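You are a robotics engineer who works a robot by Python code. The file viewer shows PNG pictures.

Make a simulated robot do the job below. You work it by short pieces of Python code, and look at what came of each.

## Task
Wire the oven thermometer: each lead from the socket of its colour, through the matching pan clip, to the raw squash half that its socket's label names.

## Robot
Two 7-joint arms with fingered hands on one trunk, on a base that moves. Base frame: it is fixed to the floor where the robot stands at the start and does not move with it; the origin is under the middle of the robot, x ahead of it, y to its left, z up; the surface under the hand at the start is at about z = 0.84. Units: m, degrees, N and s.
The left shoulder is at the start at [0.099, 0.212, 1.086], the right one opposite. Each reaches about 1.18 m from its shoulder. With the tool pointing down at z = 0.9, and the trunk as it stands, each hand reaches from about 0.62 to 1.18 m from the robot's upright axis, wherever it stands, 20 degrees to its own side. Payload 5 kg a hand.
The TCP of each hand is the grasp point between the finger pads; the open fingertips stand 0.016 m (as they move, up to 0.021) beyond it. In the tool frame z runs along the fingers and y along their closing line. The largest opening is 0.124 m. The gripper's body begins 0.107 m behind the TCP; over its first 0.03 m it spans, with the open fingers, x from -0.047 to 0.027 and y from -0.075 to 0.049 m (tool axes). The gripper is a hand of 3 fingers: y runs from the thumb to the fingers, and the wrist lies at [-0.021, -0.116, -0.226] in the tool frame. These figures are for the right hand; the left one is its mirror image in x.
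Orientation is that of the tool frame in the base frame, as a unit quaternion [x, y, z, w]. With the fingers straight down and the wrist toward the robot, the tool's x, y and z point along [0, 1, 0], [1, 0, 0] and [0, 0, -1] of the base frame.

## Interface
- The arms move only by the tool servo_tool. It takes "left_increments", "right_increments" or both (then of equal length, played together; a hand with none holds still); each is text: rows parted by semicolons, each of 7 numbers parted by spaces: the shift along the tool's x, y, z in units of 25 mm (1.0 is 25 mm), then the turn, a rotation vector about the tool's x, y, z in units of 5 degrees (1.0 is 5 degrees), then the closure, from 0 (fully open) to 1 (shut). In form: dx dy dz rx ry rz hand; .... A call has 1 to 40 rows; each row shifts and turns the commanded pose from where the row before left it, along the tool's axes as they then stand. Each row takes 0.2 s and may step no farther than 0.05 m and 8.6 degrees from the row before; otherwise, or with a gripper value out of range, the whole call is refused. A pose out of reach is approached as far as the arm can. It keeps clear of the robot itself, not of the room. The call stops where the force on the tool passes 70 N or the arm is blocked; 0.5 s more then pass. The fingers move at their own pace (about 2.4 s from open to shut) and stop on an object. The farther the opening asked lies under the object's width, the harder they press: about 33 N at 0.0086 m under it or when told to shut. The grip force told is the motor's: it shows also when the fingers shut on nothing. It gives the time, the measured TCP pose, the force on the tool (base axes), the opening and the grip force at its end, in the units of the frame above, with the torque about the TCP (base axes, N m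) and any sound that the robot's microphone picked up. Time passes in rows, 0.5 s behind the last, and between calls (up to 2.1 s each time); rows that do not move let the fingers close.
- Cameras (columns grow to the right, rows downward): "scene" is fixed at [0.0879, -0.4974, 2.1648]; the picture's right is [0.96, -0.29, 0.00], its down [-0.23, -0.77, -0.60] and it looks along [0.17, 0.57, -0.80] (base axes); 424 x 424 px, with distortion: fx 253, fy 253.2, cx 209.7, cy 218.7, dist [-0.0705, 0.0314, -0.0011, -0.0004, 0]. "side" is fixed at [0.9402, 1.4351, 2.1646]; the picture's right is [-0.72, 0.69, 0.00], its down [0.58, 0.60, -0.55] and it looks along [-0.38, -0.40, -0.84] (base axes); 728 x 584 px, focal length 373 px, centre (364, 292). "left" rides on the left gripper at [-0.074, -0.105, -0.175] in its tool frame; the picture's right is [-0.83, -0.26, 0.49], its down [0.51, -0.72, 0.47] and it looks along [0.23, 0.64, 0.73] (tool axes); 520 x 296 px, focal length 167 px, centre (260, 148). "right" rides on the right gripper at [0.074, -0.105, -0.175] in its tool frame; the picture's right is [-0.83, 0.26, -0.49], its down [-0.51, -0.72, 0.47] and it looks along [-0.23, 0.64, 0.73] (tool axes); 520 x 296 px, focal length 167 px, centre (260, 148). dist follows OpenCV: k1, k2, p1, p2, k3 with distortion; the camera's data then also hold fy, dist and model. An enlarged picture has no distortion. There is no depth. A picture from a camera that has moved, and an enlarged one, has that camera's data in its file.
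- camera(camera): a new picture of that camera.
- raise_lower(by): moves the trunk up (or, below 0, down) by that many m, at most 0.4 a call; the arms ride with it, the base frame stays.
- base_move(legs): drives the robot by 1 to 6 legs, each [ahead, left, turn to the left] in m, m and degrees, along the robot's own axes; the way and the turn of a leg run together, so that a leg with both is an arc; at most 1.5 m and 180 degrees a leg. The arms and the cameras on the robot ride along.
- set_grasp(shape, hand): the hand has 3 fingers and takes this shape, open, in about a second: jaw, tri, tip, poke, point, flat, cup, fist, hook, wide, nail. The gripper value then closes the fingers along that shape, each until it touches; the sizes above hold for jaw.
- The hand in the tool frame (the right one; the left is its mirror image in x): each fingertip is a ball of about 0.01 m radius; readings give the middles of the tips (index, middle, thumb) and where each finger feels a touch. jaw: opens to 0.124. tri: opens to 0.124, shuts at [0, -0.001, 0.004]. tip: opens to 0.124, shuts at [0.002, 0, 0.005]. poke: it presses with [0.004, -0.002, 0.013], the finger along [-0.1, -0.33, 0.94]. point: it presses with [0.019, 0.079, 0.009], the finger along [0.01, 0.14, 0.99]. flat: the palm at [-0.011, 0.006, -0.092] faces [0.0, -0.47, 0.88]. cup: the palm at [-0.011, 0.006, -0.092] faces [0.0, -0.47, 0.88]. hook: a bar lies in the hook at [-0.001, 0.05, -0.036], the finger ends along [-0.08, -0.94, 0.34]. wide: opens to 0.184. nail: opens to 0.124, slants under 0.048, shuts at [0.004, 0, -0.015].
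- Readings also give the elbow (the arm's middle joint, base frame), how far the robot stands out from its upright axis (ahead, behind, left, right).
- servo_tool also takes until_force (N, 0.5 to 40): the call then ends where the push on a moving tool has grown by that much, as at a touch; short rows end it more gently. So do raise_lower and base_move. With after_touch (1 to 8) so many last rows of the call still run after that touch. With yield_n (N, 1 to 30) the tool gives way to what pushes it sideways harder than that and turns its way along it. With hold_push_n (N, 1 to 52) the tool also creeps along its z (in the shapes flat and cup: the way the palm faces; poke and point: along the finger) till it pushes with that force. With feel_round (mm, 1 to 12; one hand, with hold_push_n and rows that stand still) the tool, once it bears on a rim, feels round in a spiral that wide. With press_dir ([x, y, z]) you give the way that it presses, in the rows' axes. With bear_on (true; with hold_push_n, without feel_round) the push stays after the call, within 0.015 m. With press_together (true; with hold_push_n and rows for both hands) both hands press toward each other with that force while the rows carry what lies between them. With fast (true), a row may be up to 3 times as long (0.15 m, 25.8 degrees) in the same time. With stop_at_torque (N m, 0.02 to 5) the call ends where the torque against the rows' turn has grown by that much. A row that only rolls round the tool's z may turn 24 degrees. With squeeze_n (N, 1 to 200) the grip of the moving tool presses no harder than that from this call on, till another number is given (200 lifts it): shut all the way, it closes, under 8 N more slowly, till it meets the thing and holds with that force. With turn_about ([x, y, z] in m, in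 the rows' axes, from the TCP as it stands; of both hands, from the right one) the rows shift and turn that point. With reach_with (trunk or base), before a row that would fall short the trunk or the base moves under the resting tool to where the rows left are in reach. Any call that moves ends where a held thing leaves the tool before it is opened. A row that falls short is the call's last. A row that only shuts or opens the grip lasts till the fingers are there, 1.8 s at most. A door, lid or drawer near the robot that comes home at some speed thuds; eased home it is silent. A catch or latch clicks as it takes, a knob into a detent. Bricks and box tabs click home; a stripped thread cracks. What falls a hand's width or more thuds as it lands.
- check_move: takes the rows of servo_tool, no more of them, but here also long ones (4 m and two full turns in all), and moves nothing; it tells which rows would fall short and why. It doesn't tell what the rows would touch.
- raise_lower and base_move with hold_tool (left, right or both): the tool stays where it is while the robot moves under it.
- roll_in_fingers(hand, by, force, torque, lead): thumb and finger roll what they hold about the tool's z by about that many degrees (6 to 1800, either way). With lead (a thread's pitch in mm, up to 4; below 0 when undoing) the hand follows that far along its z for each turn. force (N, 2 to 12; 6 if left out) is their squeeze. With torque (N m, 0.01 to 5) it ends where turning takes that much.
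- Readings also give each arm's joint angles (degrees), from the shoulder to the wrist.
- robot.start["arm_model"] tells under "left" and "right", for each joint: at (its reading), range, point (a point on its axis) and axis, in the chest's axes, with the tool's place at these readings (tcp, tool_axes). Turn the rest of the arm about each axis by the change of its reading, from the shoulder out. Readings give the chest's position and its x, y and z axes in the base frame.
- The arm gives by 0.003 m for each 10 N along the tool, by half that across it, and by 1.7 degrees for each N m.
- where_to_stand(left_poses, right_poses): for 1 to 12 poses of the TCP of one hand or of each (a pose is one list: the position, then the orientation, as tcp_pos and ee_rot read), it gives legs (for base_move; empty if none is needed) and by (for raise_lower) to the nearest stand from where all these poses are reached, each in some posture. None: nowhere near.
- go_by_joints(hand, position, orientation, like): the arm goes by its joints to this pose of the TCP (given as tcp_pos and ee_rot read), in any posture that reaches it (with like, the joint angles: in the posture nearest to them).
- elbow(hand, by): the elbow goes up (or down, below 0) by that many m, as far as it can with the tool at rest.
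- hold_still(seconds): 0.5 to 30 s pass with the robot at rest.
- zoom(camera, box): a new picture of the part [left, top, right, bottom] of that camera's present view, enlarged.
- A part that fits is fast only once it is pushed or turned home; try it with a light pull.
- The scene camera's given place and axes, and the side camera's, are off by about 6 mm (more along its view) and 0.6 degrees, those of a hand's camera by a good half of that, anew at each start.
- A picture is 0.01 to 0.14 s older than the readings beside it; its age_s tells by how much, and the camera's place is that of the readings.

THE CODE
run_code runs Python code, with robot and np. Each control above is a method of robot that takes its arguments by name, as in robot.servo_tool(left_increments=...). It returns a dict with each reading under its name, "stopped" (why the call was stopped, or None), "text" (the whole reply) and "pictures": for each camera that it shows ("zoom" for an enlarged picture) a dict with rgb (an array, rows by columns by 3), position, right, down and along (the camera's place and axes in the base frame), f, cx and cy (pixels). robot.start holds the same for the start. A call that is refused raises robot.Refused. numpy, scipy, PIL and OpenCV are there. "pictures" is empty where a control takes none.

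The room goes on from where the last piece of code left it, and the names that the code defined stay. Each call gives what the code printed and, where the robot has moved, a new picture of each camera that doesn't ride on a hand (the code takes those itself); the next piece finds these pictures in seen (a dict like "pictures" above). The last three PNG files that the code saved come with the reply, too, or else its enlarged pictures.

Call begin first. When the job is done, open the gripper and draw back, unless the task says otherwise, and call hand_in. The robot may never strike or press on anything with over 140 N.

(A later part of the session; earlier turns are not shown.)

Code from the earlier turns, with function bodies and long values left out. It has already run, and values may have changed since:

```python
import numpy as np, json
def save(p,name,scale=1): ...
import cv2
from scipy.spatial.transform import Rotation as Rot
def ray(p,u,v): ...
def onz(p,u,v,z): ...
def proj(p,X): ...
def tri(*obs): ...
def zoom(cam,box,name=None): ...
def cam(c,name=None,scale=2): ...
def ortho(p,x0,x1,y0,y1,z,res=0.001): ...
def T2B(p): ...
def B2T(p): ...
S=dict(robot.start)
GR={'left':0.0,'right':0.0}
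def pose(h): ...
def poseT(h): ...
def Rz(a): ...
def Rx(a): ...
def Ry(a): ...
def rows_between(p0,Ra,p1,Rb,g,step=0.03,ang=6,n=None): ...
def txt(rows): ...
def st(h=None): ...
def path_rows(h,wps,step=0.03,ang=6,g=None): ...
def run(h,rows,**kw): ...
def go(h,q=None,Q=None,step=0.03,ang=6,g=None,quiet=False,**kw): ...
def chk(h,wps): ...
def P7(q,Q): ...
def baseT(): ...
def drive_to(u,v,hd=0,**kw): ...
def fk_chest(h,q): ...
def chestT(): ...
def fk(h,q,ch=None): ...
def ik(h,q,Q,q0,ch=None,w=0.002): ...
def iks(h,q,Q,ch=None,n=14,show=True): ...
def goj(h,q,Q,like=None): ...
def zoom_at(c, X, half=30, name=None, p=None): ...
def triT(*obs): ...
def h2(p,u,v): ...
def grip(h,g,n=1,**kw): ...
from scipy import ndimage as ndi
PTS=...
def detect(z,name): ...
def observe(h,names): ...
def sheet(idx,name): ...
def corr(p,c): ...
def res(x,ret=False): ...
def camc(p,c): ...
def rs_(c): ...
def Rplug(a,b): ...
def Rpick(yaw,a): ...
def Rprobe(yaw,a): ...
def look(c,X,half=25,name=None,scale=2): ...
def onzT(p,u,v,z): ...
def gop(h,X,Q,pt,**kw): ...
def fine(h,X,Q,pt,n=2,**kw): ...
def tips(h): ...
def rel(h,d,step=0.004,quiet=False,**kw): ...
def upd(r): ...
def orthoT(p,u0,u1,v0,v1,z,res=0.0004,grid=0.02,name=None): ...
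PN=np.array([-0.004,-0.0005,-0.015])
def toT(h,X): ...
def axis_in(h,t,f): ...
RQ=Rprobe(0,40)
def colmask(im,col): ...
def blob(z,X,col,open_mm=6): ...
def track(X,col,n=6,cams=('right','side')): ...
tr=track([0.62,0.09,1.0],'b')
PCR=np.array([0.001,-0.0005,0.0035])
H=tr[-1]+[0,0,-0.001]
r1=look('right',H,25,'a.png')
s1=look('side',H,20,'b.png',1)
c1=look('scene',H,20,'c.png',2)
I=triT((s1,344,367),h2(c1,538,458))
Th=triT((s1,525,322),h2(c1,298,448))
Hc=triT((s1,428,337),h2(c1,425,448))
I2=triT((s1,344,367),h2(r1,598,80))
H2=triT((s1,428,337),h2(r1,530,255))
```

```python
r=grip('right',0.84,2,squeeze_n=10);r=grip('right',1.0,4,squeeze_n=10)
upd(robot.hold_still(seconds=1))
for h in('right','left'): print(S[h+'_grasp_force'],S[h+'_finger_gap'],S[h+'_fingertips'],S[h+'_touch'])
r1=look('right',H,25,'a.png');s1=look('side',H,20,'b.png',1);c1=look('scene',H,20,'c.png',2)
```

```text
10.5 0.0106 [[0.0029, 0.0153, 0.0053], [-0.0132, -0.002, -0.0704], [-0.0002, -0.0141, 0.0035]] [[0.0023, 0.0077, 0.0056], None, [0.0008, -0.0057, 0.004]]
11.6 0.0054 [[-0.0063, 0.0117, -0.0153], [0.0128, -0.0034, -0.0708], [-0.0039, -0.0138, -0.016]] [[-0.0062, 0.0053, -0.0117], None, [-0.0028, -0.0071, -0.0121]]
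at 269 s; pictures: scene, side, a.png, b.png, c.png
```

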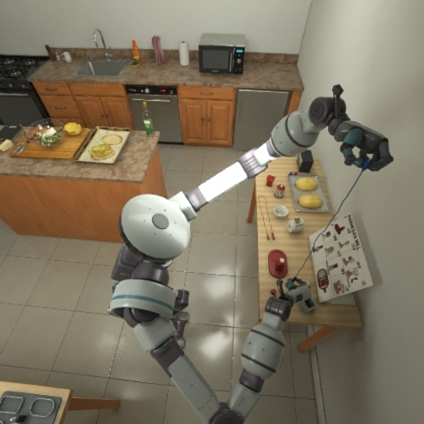

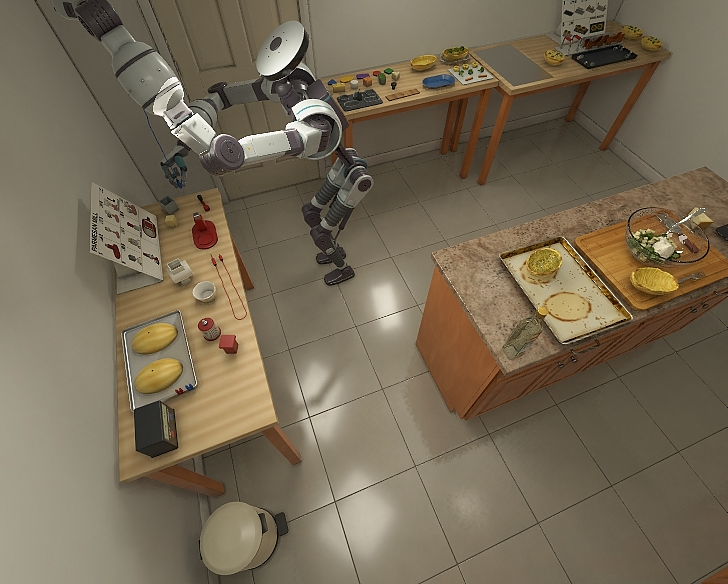

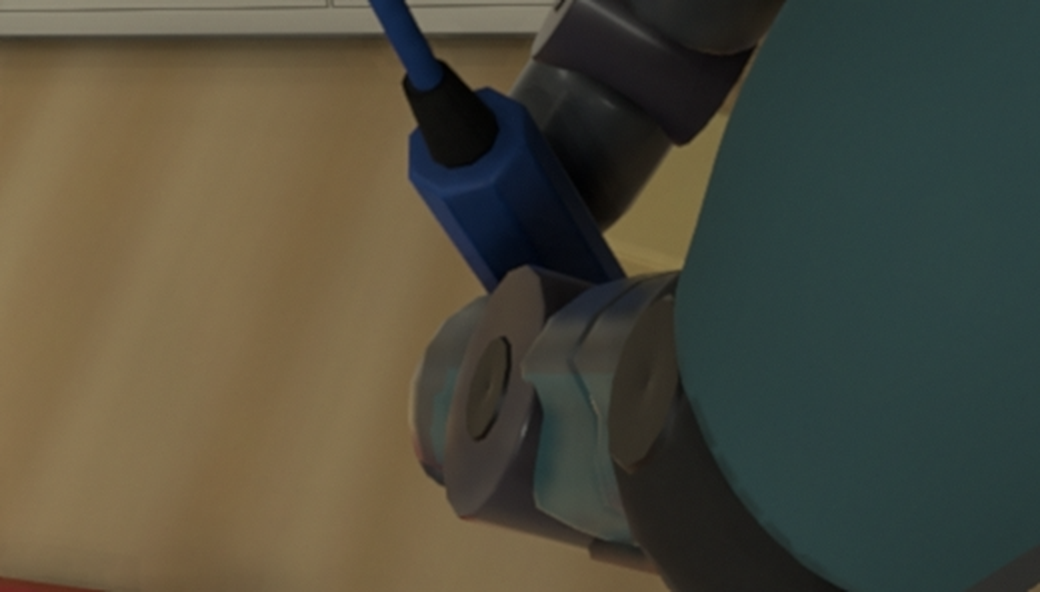

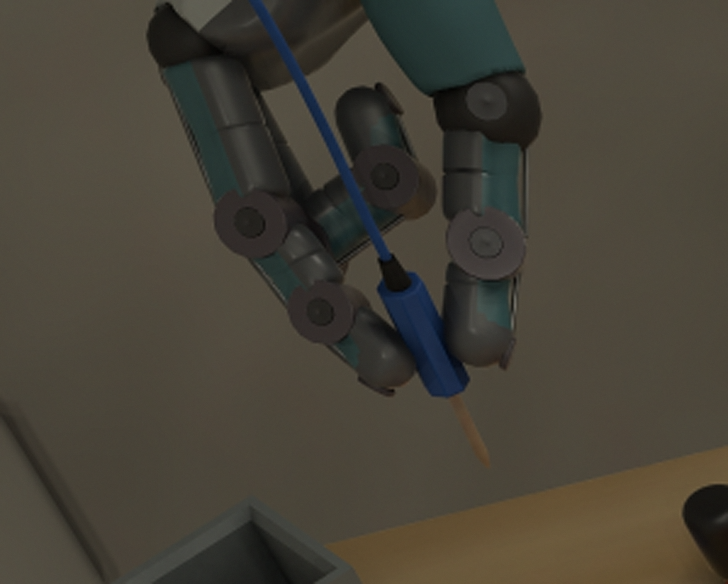

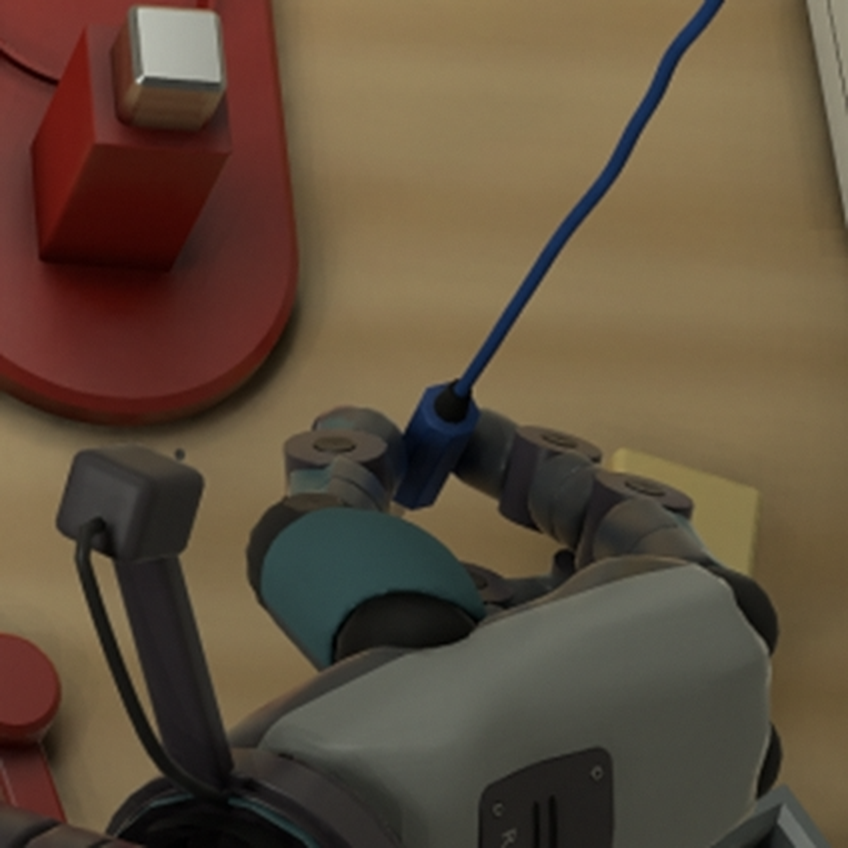

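```python
def go2(L,Rr,step=0.02,ang=4,check=False,quiet=False,**kw):
    n=1;tg={}
    for h,(q,Q) in (('left',L),('right',Rr)):
        p,R=poseT(h);q=p if q is None else np.array(q,float);Q=R if Q is None else Q;tg[h]=(p,R,q,Q)
        n=max(n,len(rows_between(p,R,q,Q,0,step,ang)))
    rows={h:rows_between(*tg[h],GR[h],n=n) for h in tg}
    if check: return robot.check_move(left_increments=txt(rows['left'][:40]),right_increments=txt(rows['right'][:40]))['text']
    for i in range(0,n,40):
        r=upd(robot.servo_tool(left_increments=txt(rows['left'][i:i+40]),right_increments=txt(rows['right'][i:i+40]),**kw))
        if r['stopped']: print('STOPPED',r['stopped']);break
    if not quiet: st()
    return r
def hold():
    for h in('left','right'): print(h,S[h+'_grasp_force'],S[h+'_finger_gap'],S[h+'_fingertips'],S[h+'_touch'])
go2(([0.62,0.15,1.62],Rpick(-10,70)),([0.62,0.06,1.10],RQ))
A=([0.62,0.36,1.38],Rplug(0,40));B=([0.62,-0.06,1.22],Rprobe(15,40))
print(go2(A,B,check=True))
go2(A,B);hold()
```

```text
left T [0.6189 0.149  1.6216] x [ 0.057  0.339 -0.939] z [-0.17  -0.924 -0.343] F [ 0.4 -0.5  0.3] gap 0.0054 gf 12.0 J [132.3, 43.8, -48.1, 85.6, -68.9, 68.0, -109.2] elb [0.35 0.57 1.33]
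right T [0.6199 0.0597 1.1003] x [-0.002  0.641  0.767] z [-0.008  0.767 -0.641] F [ 0.4 -0.7 -0.2] gap 0.0106 gf 10.0 J [99.4, 50.7, -65.9, 121.6, 60.0, -49.3, 91.1] elb [ 0.31 -0.51  1.13]
every row is in reach
left fingertips at the last pose, as now bent (base frame): [[0.724, 0.111, 1.382], [0.715, 0.142, 1.434], [0.714, 0.095, 1.399]]
right fingertips at the last pose, as now bent (base frame): [[0.565, -0.287, 1.218], [0.539, -0.353, 1.255], [0.536, -0.287, 1.217]]
left T [0.6209 0.3596 1.3778] x [-1.    -0.    -0.004] z [ 0.003 -0.646 -0.763] F [0.1 0.4 0.7] gap 0.0045 gf 11.7 J [154.7, 51.5, -93.2, 82.4, -66.9, 115.2, -53.1] elb [0.27 0.62 1.41]
right T [ 0.6182 -0.0599  1.2191] x [-0.166  0.62   0.767] z [-0.195  0.742 -0.642] F [0.5 0.1 0.6] gap 0.0126 gf 9.9 J [106.0, 59.1, -57.7, 110.4, 102.9, -54.0, 50.5] elb [ 0.26 -0.56  1.18]
left 11.7 0.0045 [[-0.0058, 0.0119, -0.013], [0.0128, -0.0034, -0.0708], [-0.0039, -0.0138, -0.016]] [[-0.0053, 0.006, -0.0103], None, [-0.0027, -0.0069, -0.0107]]
right 9.9 0.0126 [[0.0033, 0.0146, 0.0037], [-0.0132, -0.002, -0.0704], [0.0015, -0.0151, 0.003]] [[0.0017, 0.0076, 0.004], None, [0.0004, -0.0071, 0.0025]]
at 278 s; pictures: scene, side
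```

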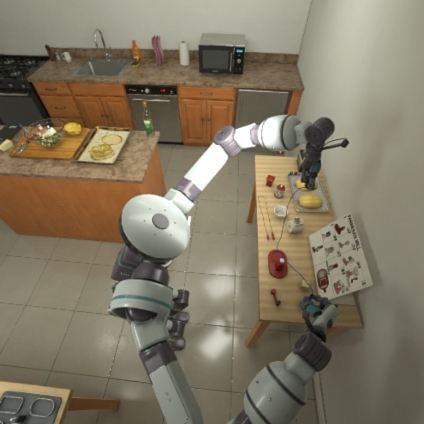

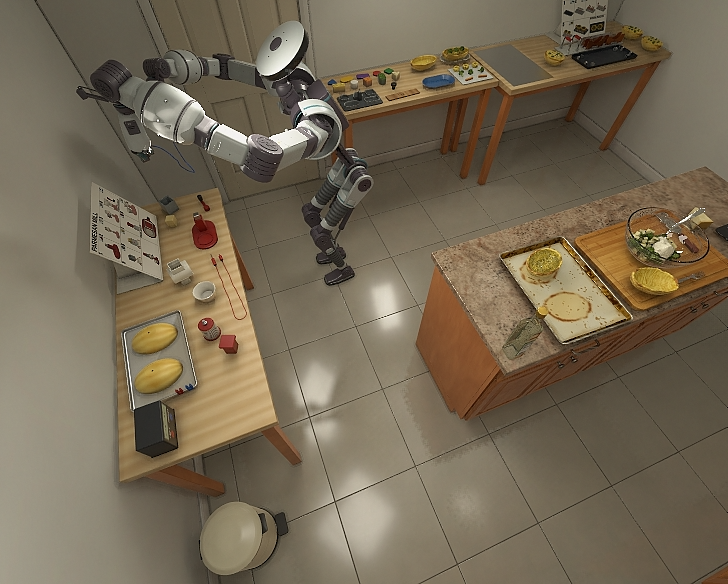

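```python
def pinchT(h,pt): p,R=poseT(h);return p+R@np.array(pt)
X=pinchT('left',PN)
l1=look('left',X,25,'a.png');r1=look('right',X,25,'b.png');c1=look('scene',X,20,'c.png',2)
```

```text
at 279 s; pictures: a.png, b.png, c.png
```

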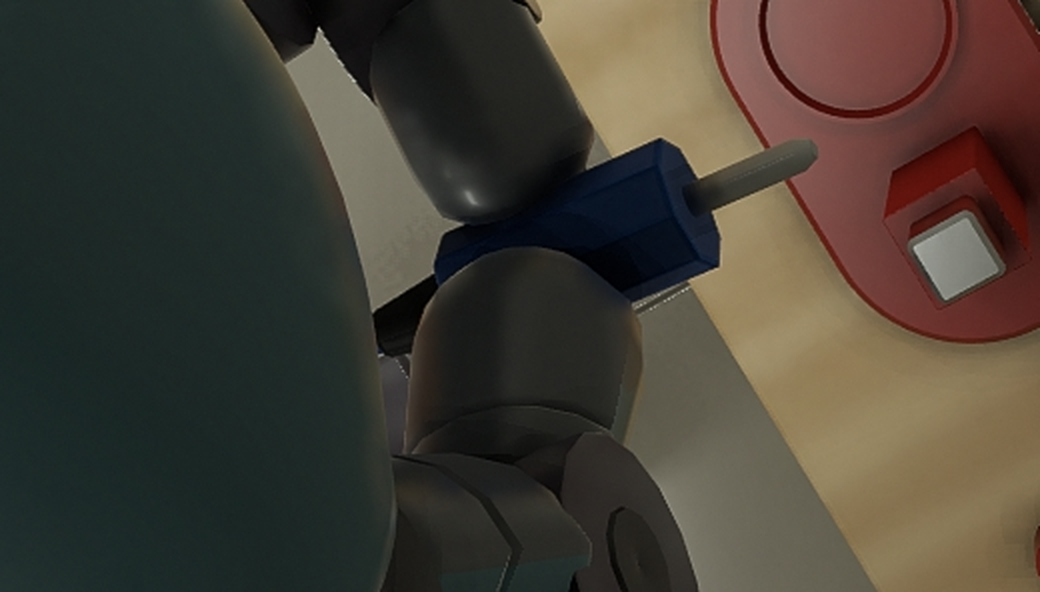

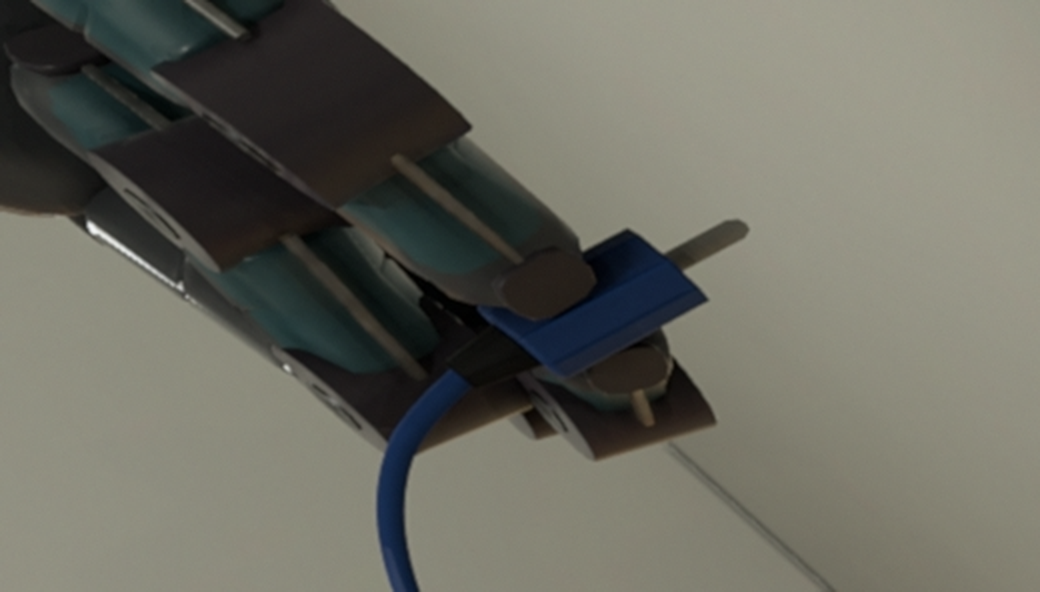

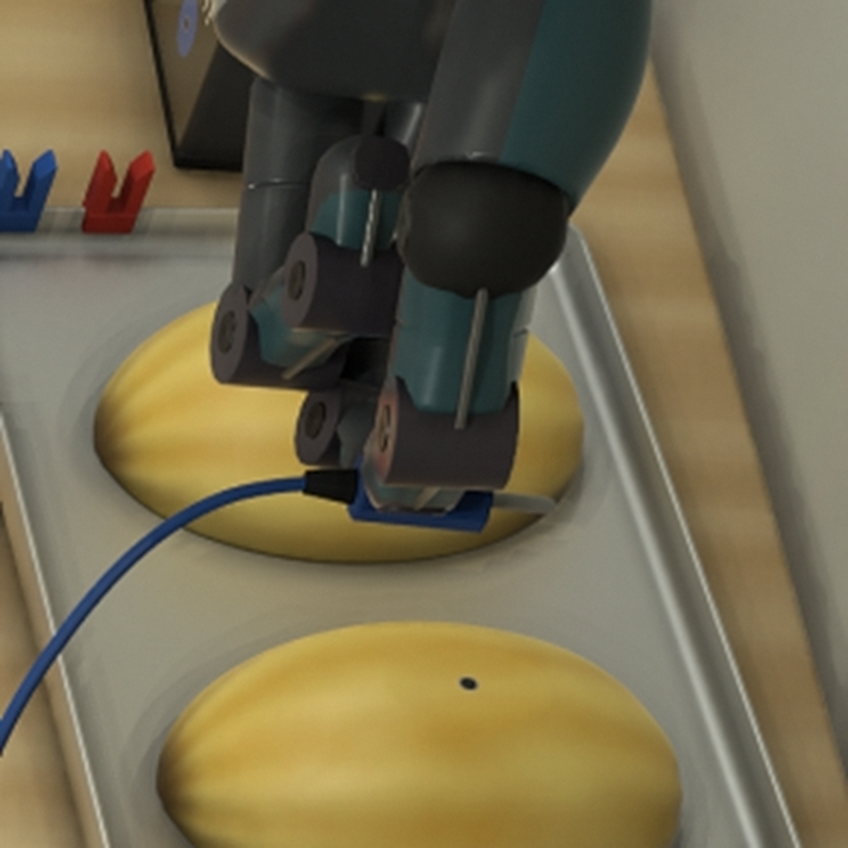

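```python
t=triT(h2(l1,818,150),h2(r1,748,228));f=triT(h2(l1,690,195),h2(r1,672,262));print(t,f);axis_in('left',t[0],f[0])
b=triT(h2(l1,380,335),h2(r1,455,378));axis_in('left',t[0],b[0])
go2(([0.60,0.36,1.30],Rplug(0,40)),([0.58,-0.08,1.22],Rprobe(15,40)))
drive_to(0.04,0.45);drive_to(0.05,0.92);st();hold()
```

```text
(array([0.6554, 0.3645, 1.3893]), [0.0014, 0.0014]) (array([0.6422, 0.3667, 1.3893]), [0.0012, 0.0012])
tip [-0.0345 -0.0037 -0.0118] dir [-0.9855 -0.1299  0.1091] L 0.0134 a 6.3 yaw -7.5
tip [-0.0345 -0.0037 -0.0118] dir [-0.9937 -0.1088  0.0277] L 0.0509 a 1.6 yaw -6.2
left T [0.5988 0.3594 1.3018] x [-1.     0.001  0.001] z [-0.002 -0.642 -0.767] F [-0.4  0.6 -1.1] gap 0.0045 gf 12.2 J [151.6, 57.4, -94.5, 93.2, -67.8, 110.1, -49.6] elb [0.24 0.65 1.37]
right T [ 0.581  -0.0797  1.2203] x [-0.164  0.619  0.768] z [-0.204  0.741 -0.64 ] F [ 0.7 -0.1 -0.8] gap 0.0126 gf 9.9 J [104.6, 63.8, -55.7, 114.8, 105.5, -54.2, 50.4] elb [ 0.23 -0.58  1.18]
stopped None [ 0.043  0.452 -0.3  ] [0.767, 0.266, 0.678, 0.72]
stopped None [ 0.052  0.931 -0.6  ] [0.767, 0.266, 0.678, 0.72]
left T [0.7297 1.2353 1.3013] x [-1.     0.001  0.001] z [-0.002 -0.642 -0.767] F [-0.5  0.4 -0.1] gap 0.0044 gf 11.8 J [151.6, 57.4, -94.5, 93.2, -67.8, 110.1, -49.6] elb [0.37 1.52 1.37]
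right T [0.7119 0.7959 1.2207] x [-0.164  0.619  0.768] z [-0.204  0.741 -0.64 ] F [-0.3  0.4  0.9] gap 0.0125 gf 10.1 J [104.6, 63.8, -55.7, 114.8, 105.5, -54.2, 50.4] elb [0.36 0.3  1.18]
left 11.8 0.0044 [[-0.0058, 0.0119, -0.013], [0.0128, -0.0034, -0.0708], [-0.0039, -0.0138, -0.016]] [[-0.004, 0.0061, -0.0105], None, [-0.0021, -0.0071, -0.0105]]
right 10.1 0.0125 [[0.0033, 0.0146, 0.0037], [-0.0132, -0.002, -0.0704], [0.0003, -0.0141, 0.0026]] [[0.0022, 0.0075, 0.0045], None, [0.0011, -0.0063, 0.0027]]
at 291 s; pictures: scene, side
```

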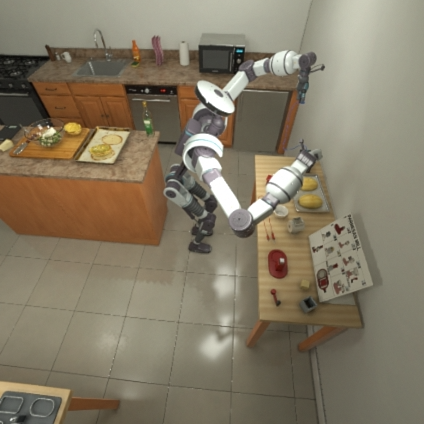

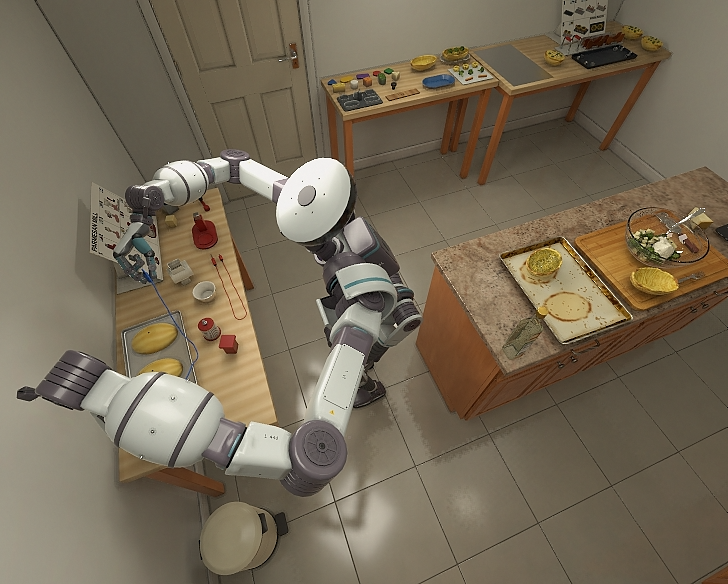

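```python
def align(d,e):
    d=np.array(d,float)/np.linalg.norm(d);e=np.array(e,float)/np.linalg.norm(e);c=np.cross(d,e);s=np.linalg.norm(c)
    return np.eye(3) if s<1e-9 else Rot.from_rotvec(c/s*np.arctan2(s,d@e)).as_matrix()
TIP=np.array([-0.0345,-0.0037,-0.0118]);DIR=np.array([-0.9937,-0.1088,0.03])
QI=Rplug(0,18)@align(DIR,[-1,0,0])
BS=PTS['bs'].copy();RS=PTS['rs'].copy()
A=(BS+[-0.04,0.02,0.14]-QI@TIP,QI);B=([0.76,0.74,1.12],Rprobe(5,40))
print(go2(A,B,check=True))
go2(A,B)
A=(BS+[-0.03,0.0,0.01]-QI@TIP,QI);B=([0.79,0.78,1.05],Rprobe(0,40))
print(go2(A,B,check=True))
go2(A,B,step=0.012);hold()
X=pinchT('left',TIP)
l1=look('left',X,25,'a.png');r1=look('right',X,25,'b.png');cam('right','c.png');
```

```text
every row is in reach
left fingertips at the last pose, as now bent (base frame): [[1.127, 0.784, 1.018], [1.11, 0.792, 1.077], [1.118, 0.761, 1.028]]
right fingertips at the last pose, as now bent (base frame): [[0.999, 0.395, 1.12], [0.964, 0.335, 1.156], [0.971, 0.401, 1.118]]
left T [0.7389 1.1378 1.0093] x [-0.993 -0.119  0.008] z [ 0.03  -0.309 -0.951] F [-0.5 -0.1 -0.5] gap 0.0044 gf 12.6 J [136.4, 45.7, -108.0, 107.9, -86.9, 99.1, -23.3] elb [0.48 1.46 1.32]
right T [0.7586 0.7408 1.1197] x [-0.057  0.645  0.762] z [-0.062  0.76  -0.647] F [-0.3  0.2  0.2] gap 0.0125 gf 10.0 J [96.0, 68.6, -59.1, 113.8, 96.4, -43.7, 51.5] elb [0.32 0.28 1.16]
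every row is in reach
left fingertips at the last pose, as now bent (base frame): [[1.13, 0.761, 0.887], [1.113, 0.769, 0.946], [1.12, 0.738, 0.897]]
right fingertips at the last pose, as now bent (base frame): [[1.043, 0.418, 1.05], [1.003, 0.362, 1.086], [1.015, 0.427, 1.048]]
left T [0.7506 1.1168 0.8774] x [-0.994 -0.108  0.004] z [ 0.03  -0.308 -0.951] F [-0.4 -0.6 -0.1] gap 0.0044 gf 12.1 J [126.2, 41.6, -111.9, 104.8, -95.2, 90.3, -20.4] elb [0.51 1.43 1.26]
right T [0.7938 0.777  1.0492] x [0.002 0.641 0.767] z [-0.003  0.767 -0.641] F [-0.2 -0.2 -0.4] gap 0.0125 gf 10.4 J [91.5, 63.3, -62.6, 112.7, 80.9, -38.1, 62.9] elb [0.35 0.3  1.13]
left 12.1 0.0044 [[-0.0058, 0.0119, -0.013], [0.0128, -0.0034, -0.0708], [-0.0039, -0.0138, -0.016]] [[-0.0035, 0.0058, -0.0093], None, [-0.0028, -0.0073, -0.0106]]
right 10.4 0.0125 [[0.0033, 0.0146, 0.0037], [-0.0132, -0.002, -0.0704], [0.0003, -0.0141, 0.0026]] [[0.0019, 0.0063, 0.0039], None, [0.0008, -0.0067, 0.0042]]
at 298 s; pictures: scene, side, a.png, b.png, c.png
```

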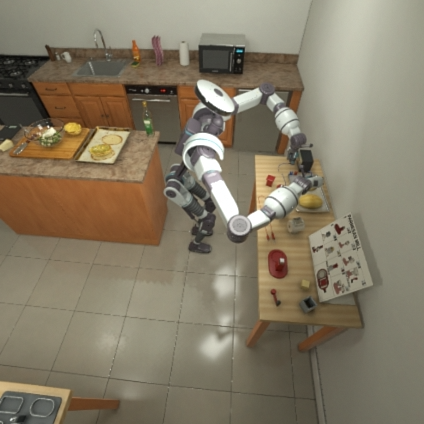

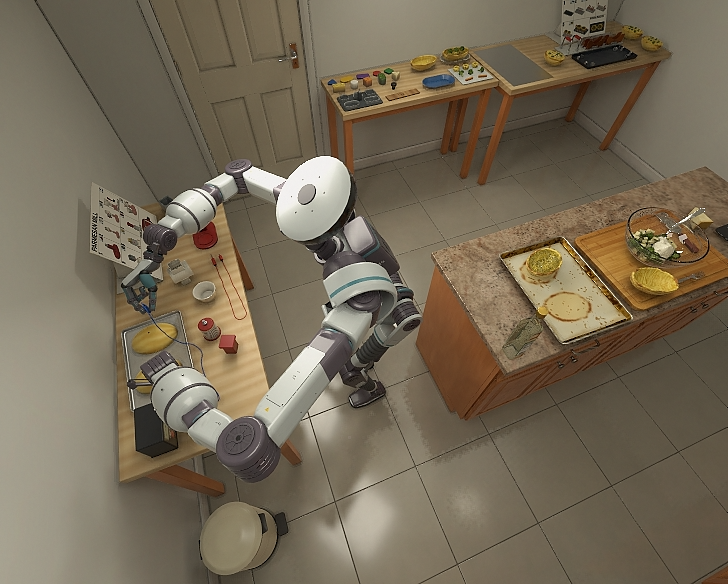

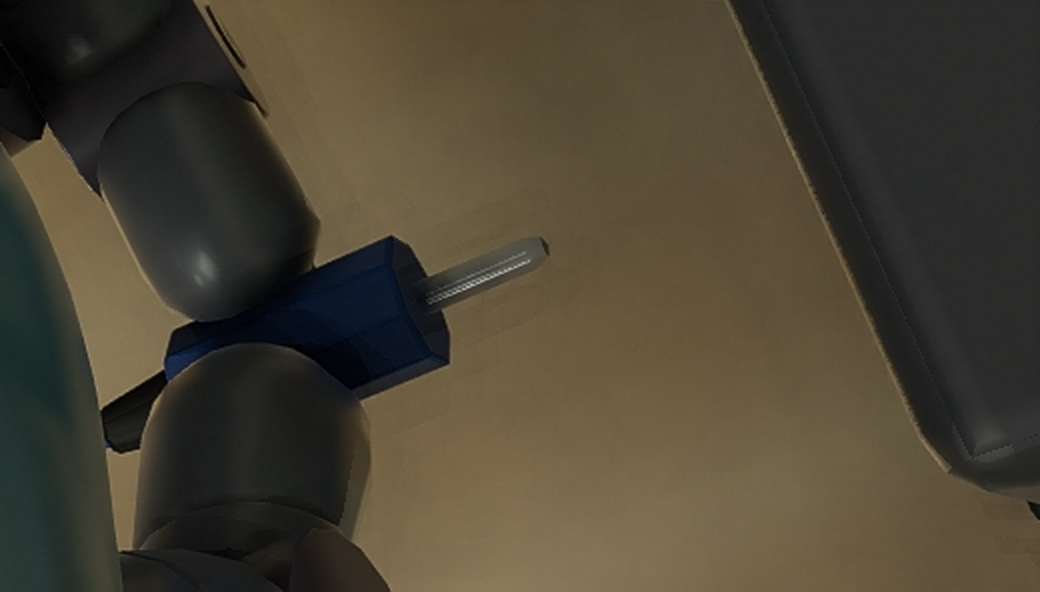

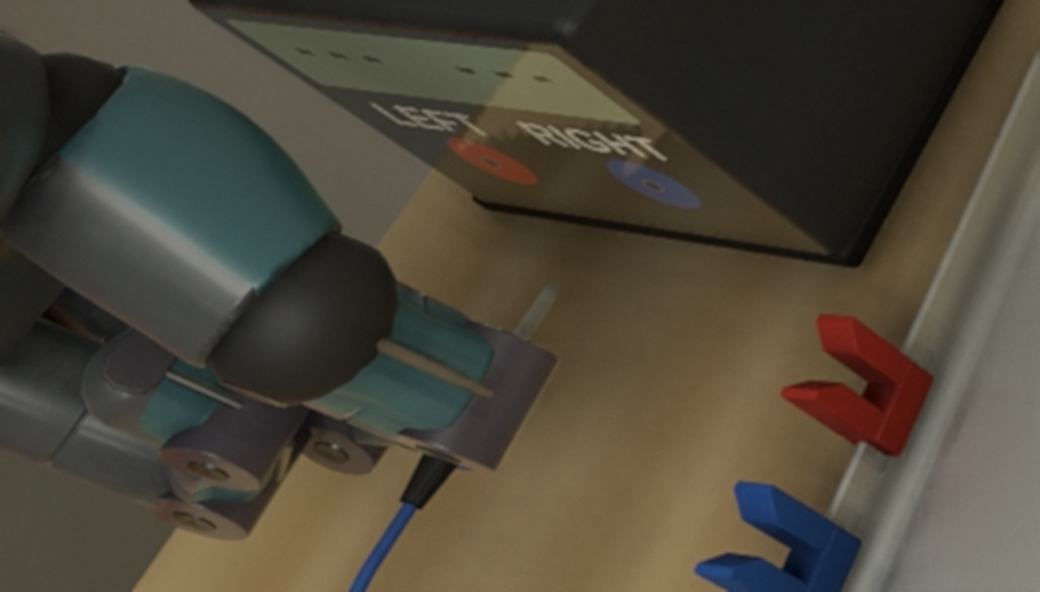

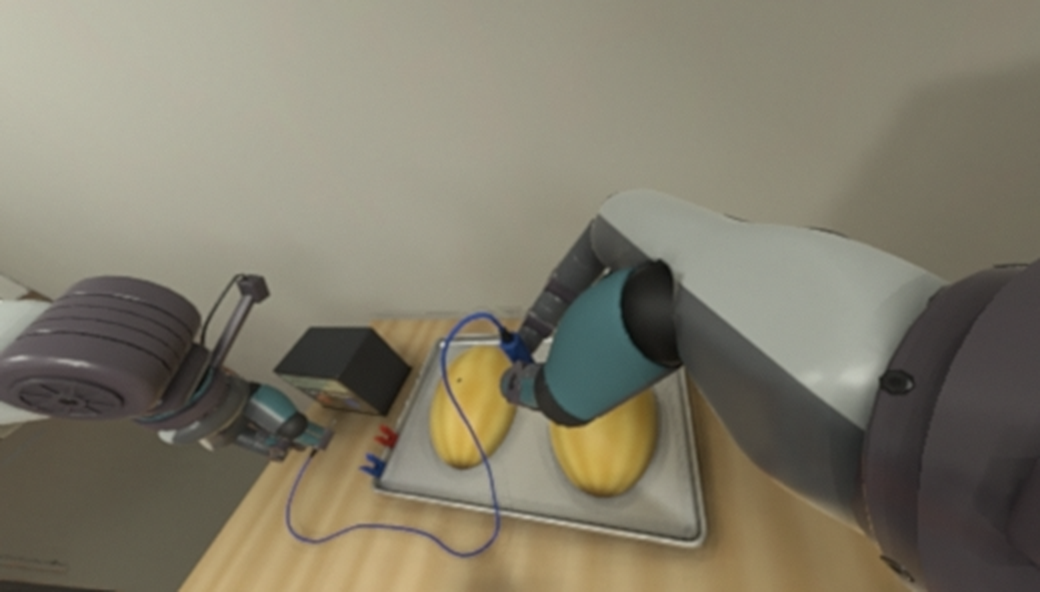

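```python
def pp(z,X,s=2): return (proj(z,T2B(X))*s).round(1)
def miss(z,u,v,X,s=2):
    o,d=ray(z,u/s,v/s);Y=T2B(X)-o;return (B2T(d*(Y@d)-Y)*1000).round(1)
print('sock pred',pp(r1,BS),miss(r1,653,185,BS),'red',pp(r1,RS),miss(r1,492,162,RS))
print('tip pred',pp(r1,X),pp(l1,X),X,miss(r1,553,287,X),miss(l1,547,247,X))
t=triT(h2(l1,547,247),h2(r1,553,287));b=triT(h2(l1,108,432),h2(r1,411,503));print(t,b,(t[0]-b[0])/np.linalg.norm(t[0]-b[0]));axis_in('left',t[0],b[0])
s1=look('side',X,20,'a.png',1);c1=look('scene',X,15,'b.png',2)
```

```text
sock pred [631.4 196.3] [ 4.1 -2.6 -1.6] red [467.1 174.1] [ 4.8 -2.8 -2.1]
tip pred [532.2 293.4] [521.4 263.1] [0.7849 1.1206 0.8896] [ 2.9 -2.3 -2.1] [ 2.9  0.6 -0.5]
(array([0.7878, 1.1216, 0.8855]), [0.0009, 0.0009]) (array([0.7376, 1.1209, 0.8874]), [0.002, 0.002]) [ 0.9992  0.0153 -0.0376]
tip [-0.0375 -0.0018 -0.0081] dir [-0.9951 -0.0774  0.0607] L 0.0502 a 3.5 yaw -4.4
at 298 s; pictures: a.png, b.png
```

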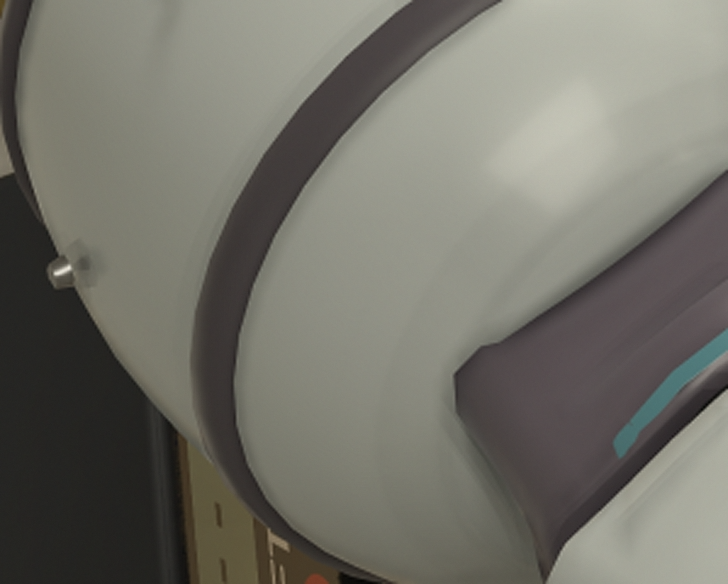

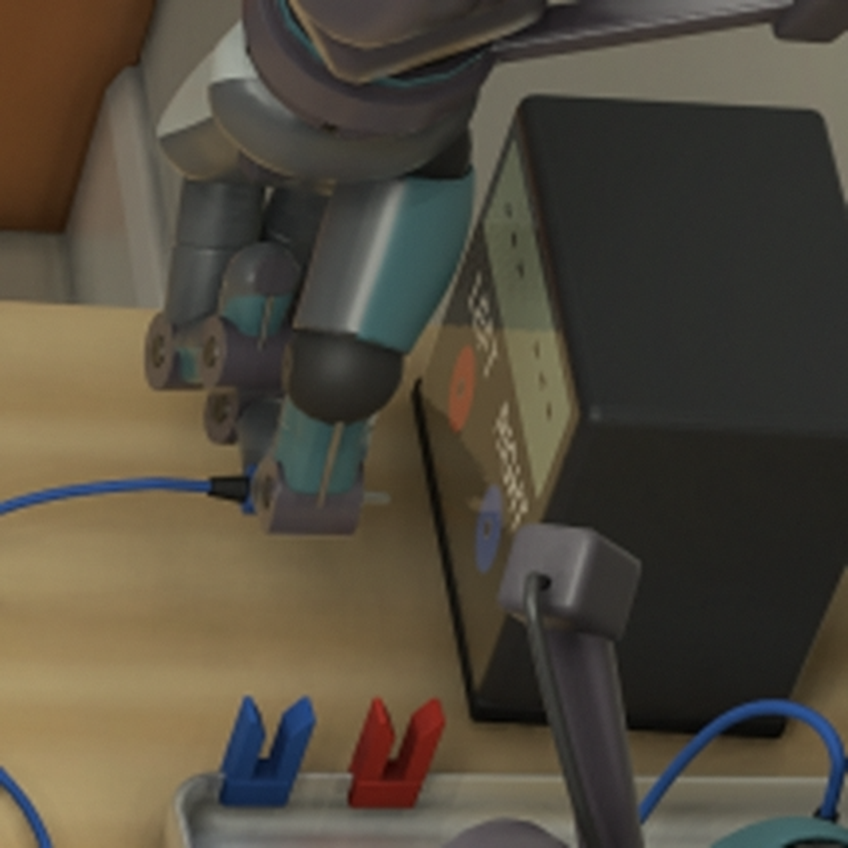

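```python
sock_r=h2(r1,653,185);red_r=h2(r1,492,162)
rel('left',[-0.06,0,-0.005],step=0.012)
upd(robot.hold_still(seconds=0.5))
l2=look('left',BS,25,'a.png');X=pinchT('left',TIP);l3=look('left',X,25,'b.png');r2=look('right',X+[0.02,0,0],25,'c.png')
print(pp(l2,BS),pp(l2,RS))
```

```text
left T [0.6907 1.1181 0.8725] x [-0.994 -0.108  0.002] z [ 0.032 -0.308 -0.951] F [-0.1 -0.5 -0.3] gap 0.0045 gf 12.5 J [125.8, 45.2, -112.1, 114.3, -96.9, 91.1, -14.3] elb [0.49 1.46 1.26]
[521.8 259. ] [ 202.9 -267.3]
at 300 s; pictures: scene, side, a.png, b.png, c.png
```

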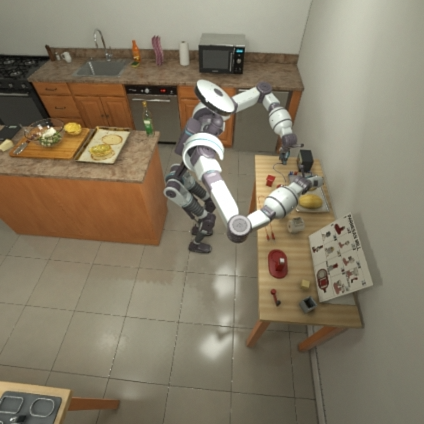

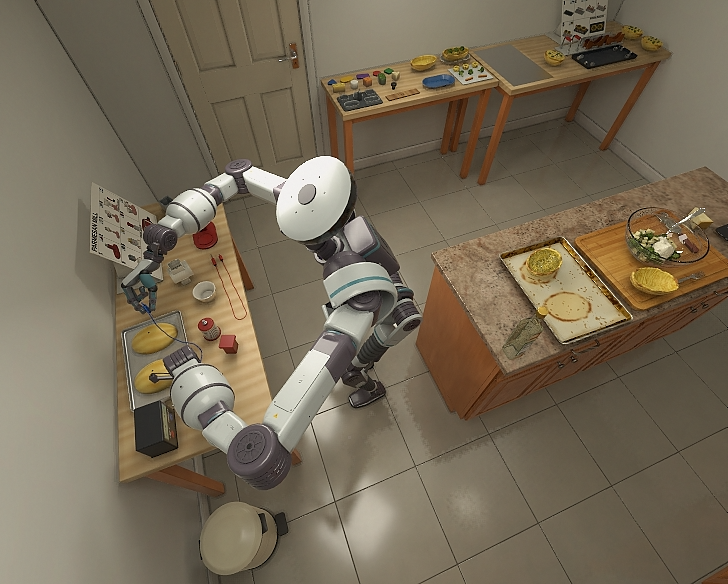

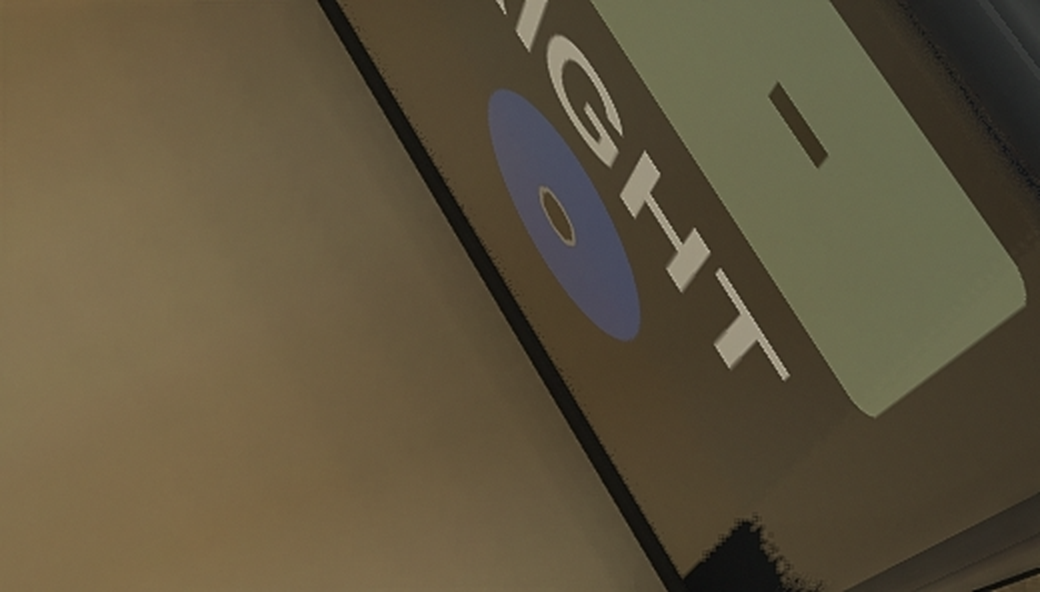

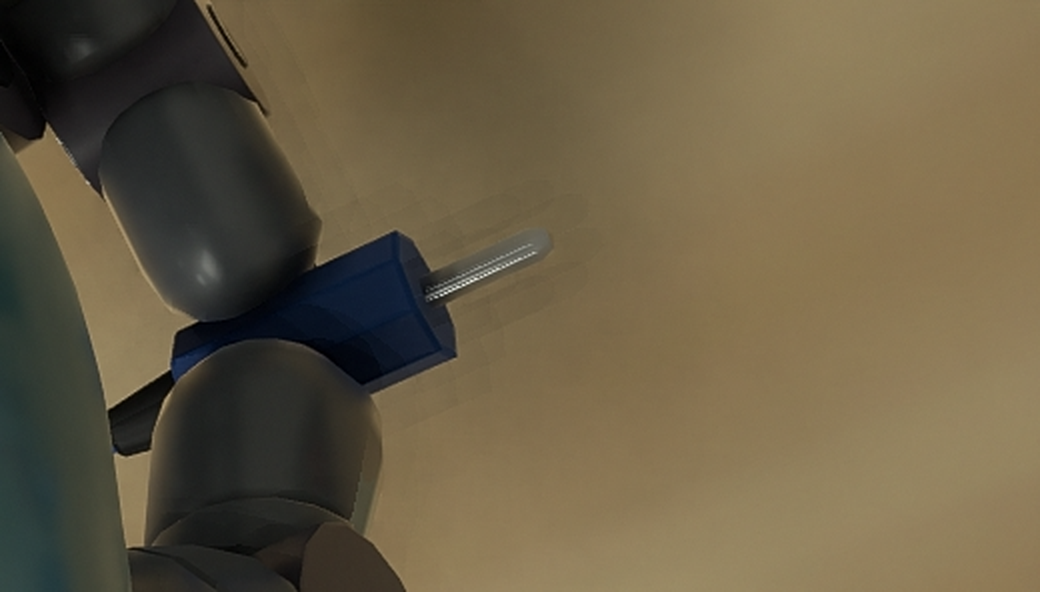

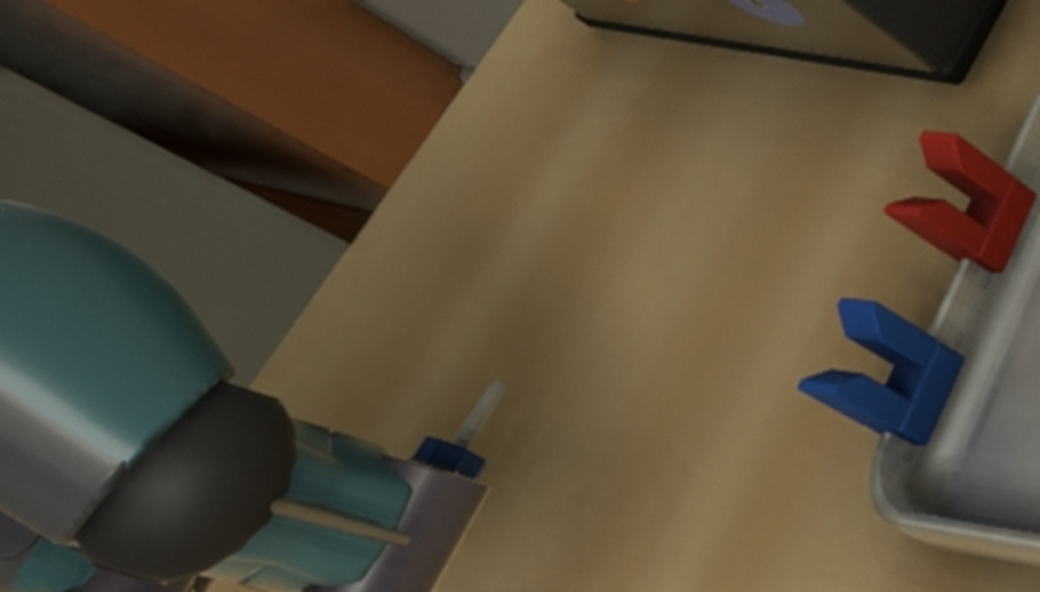

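```python
sk=triT(h2(l2,557,216),sock_r);print('socket',sk,sk[0]-BS,miss(l2,557,216,BS))
t=triT(h2(l3,552,238),h2(r2,502,382));print('tip',t);f=triT(h2(l3,420,290),h2(r2,455,455));TIP,_=axis_in('left',t[0],f[0])
SK=sk[0]
gop('left',SK+[-0.02,0,0],QI,TIP,step=0.01)
upd(robot.hold_still(seconds=0.5))
gop('left',SK+[-0.006,0,0],QI,TIP,step=0.004,until_force=3)
upd(robot.hold_still(seconds=0.5))
X=pinchT('left',TIP);print(X-SK)
l3=look('left',X,25,'a.png');r2=look('right',X,25);save(r2,'b.png',2);c1=look('scene',X,12,'c.png',2)
```

```text
socket (array([0.8198, 1.1247, 0.8741]), [0.0001, 0.0001]) [ 0.006   0.0038 -0.0066] [3.7 1.9 1.4]
tip (array([0.7281, 1.1243, 0.877 ]), [0.0008, 0.0008])
tip [-0.0376  0.0009 -0.005 ] dir [-0.9908 -0.133   0.0263] L 0.0149 a 1.5 yaw -7.6
left T [0.7605 1.1171 0.87  ] x [-0.993 -0.115  0.009] z [ 0.027 -0.309 -0.951] F [ 0.2 -0.3  0.5] gap 0.005 gf 11.7 J [125.3, 40.8, -111.9, 102.7, -95.3, 89.8, -21.2] elb [0.51 1.42 1.25]
left T [0.7777 1.1186 0.8683] x [-0.993 -0.119 -0.001] z [ 0.037 -0.299 -0.954] F [0.2 0.2 1. ] gap 0.005 gf 12.3 J [125.1, 39.8, -111.7, 100.2, -95.7, 89.9, -22.4] elb [0.51 1.42 1.25]
[-0.0051  0.0007 -0.0013]
at 305 s; pictures: scene, side, a.png, b.png, c.png
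```

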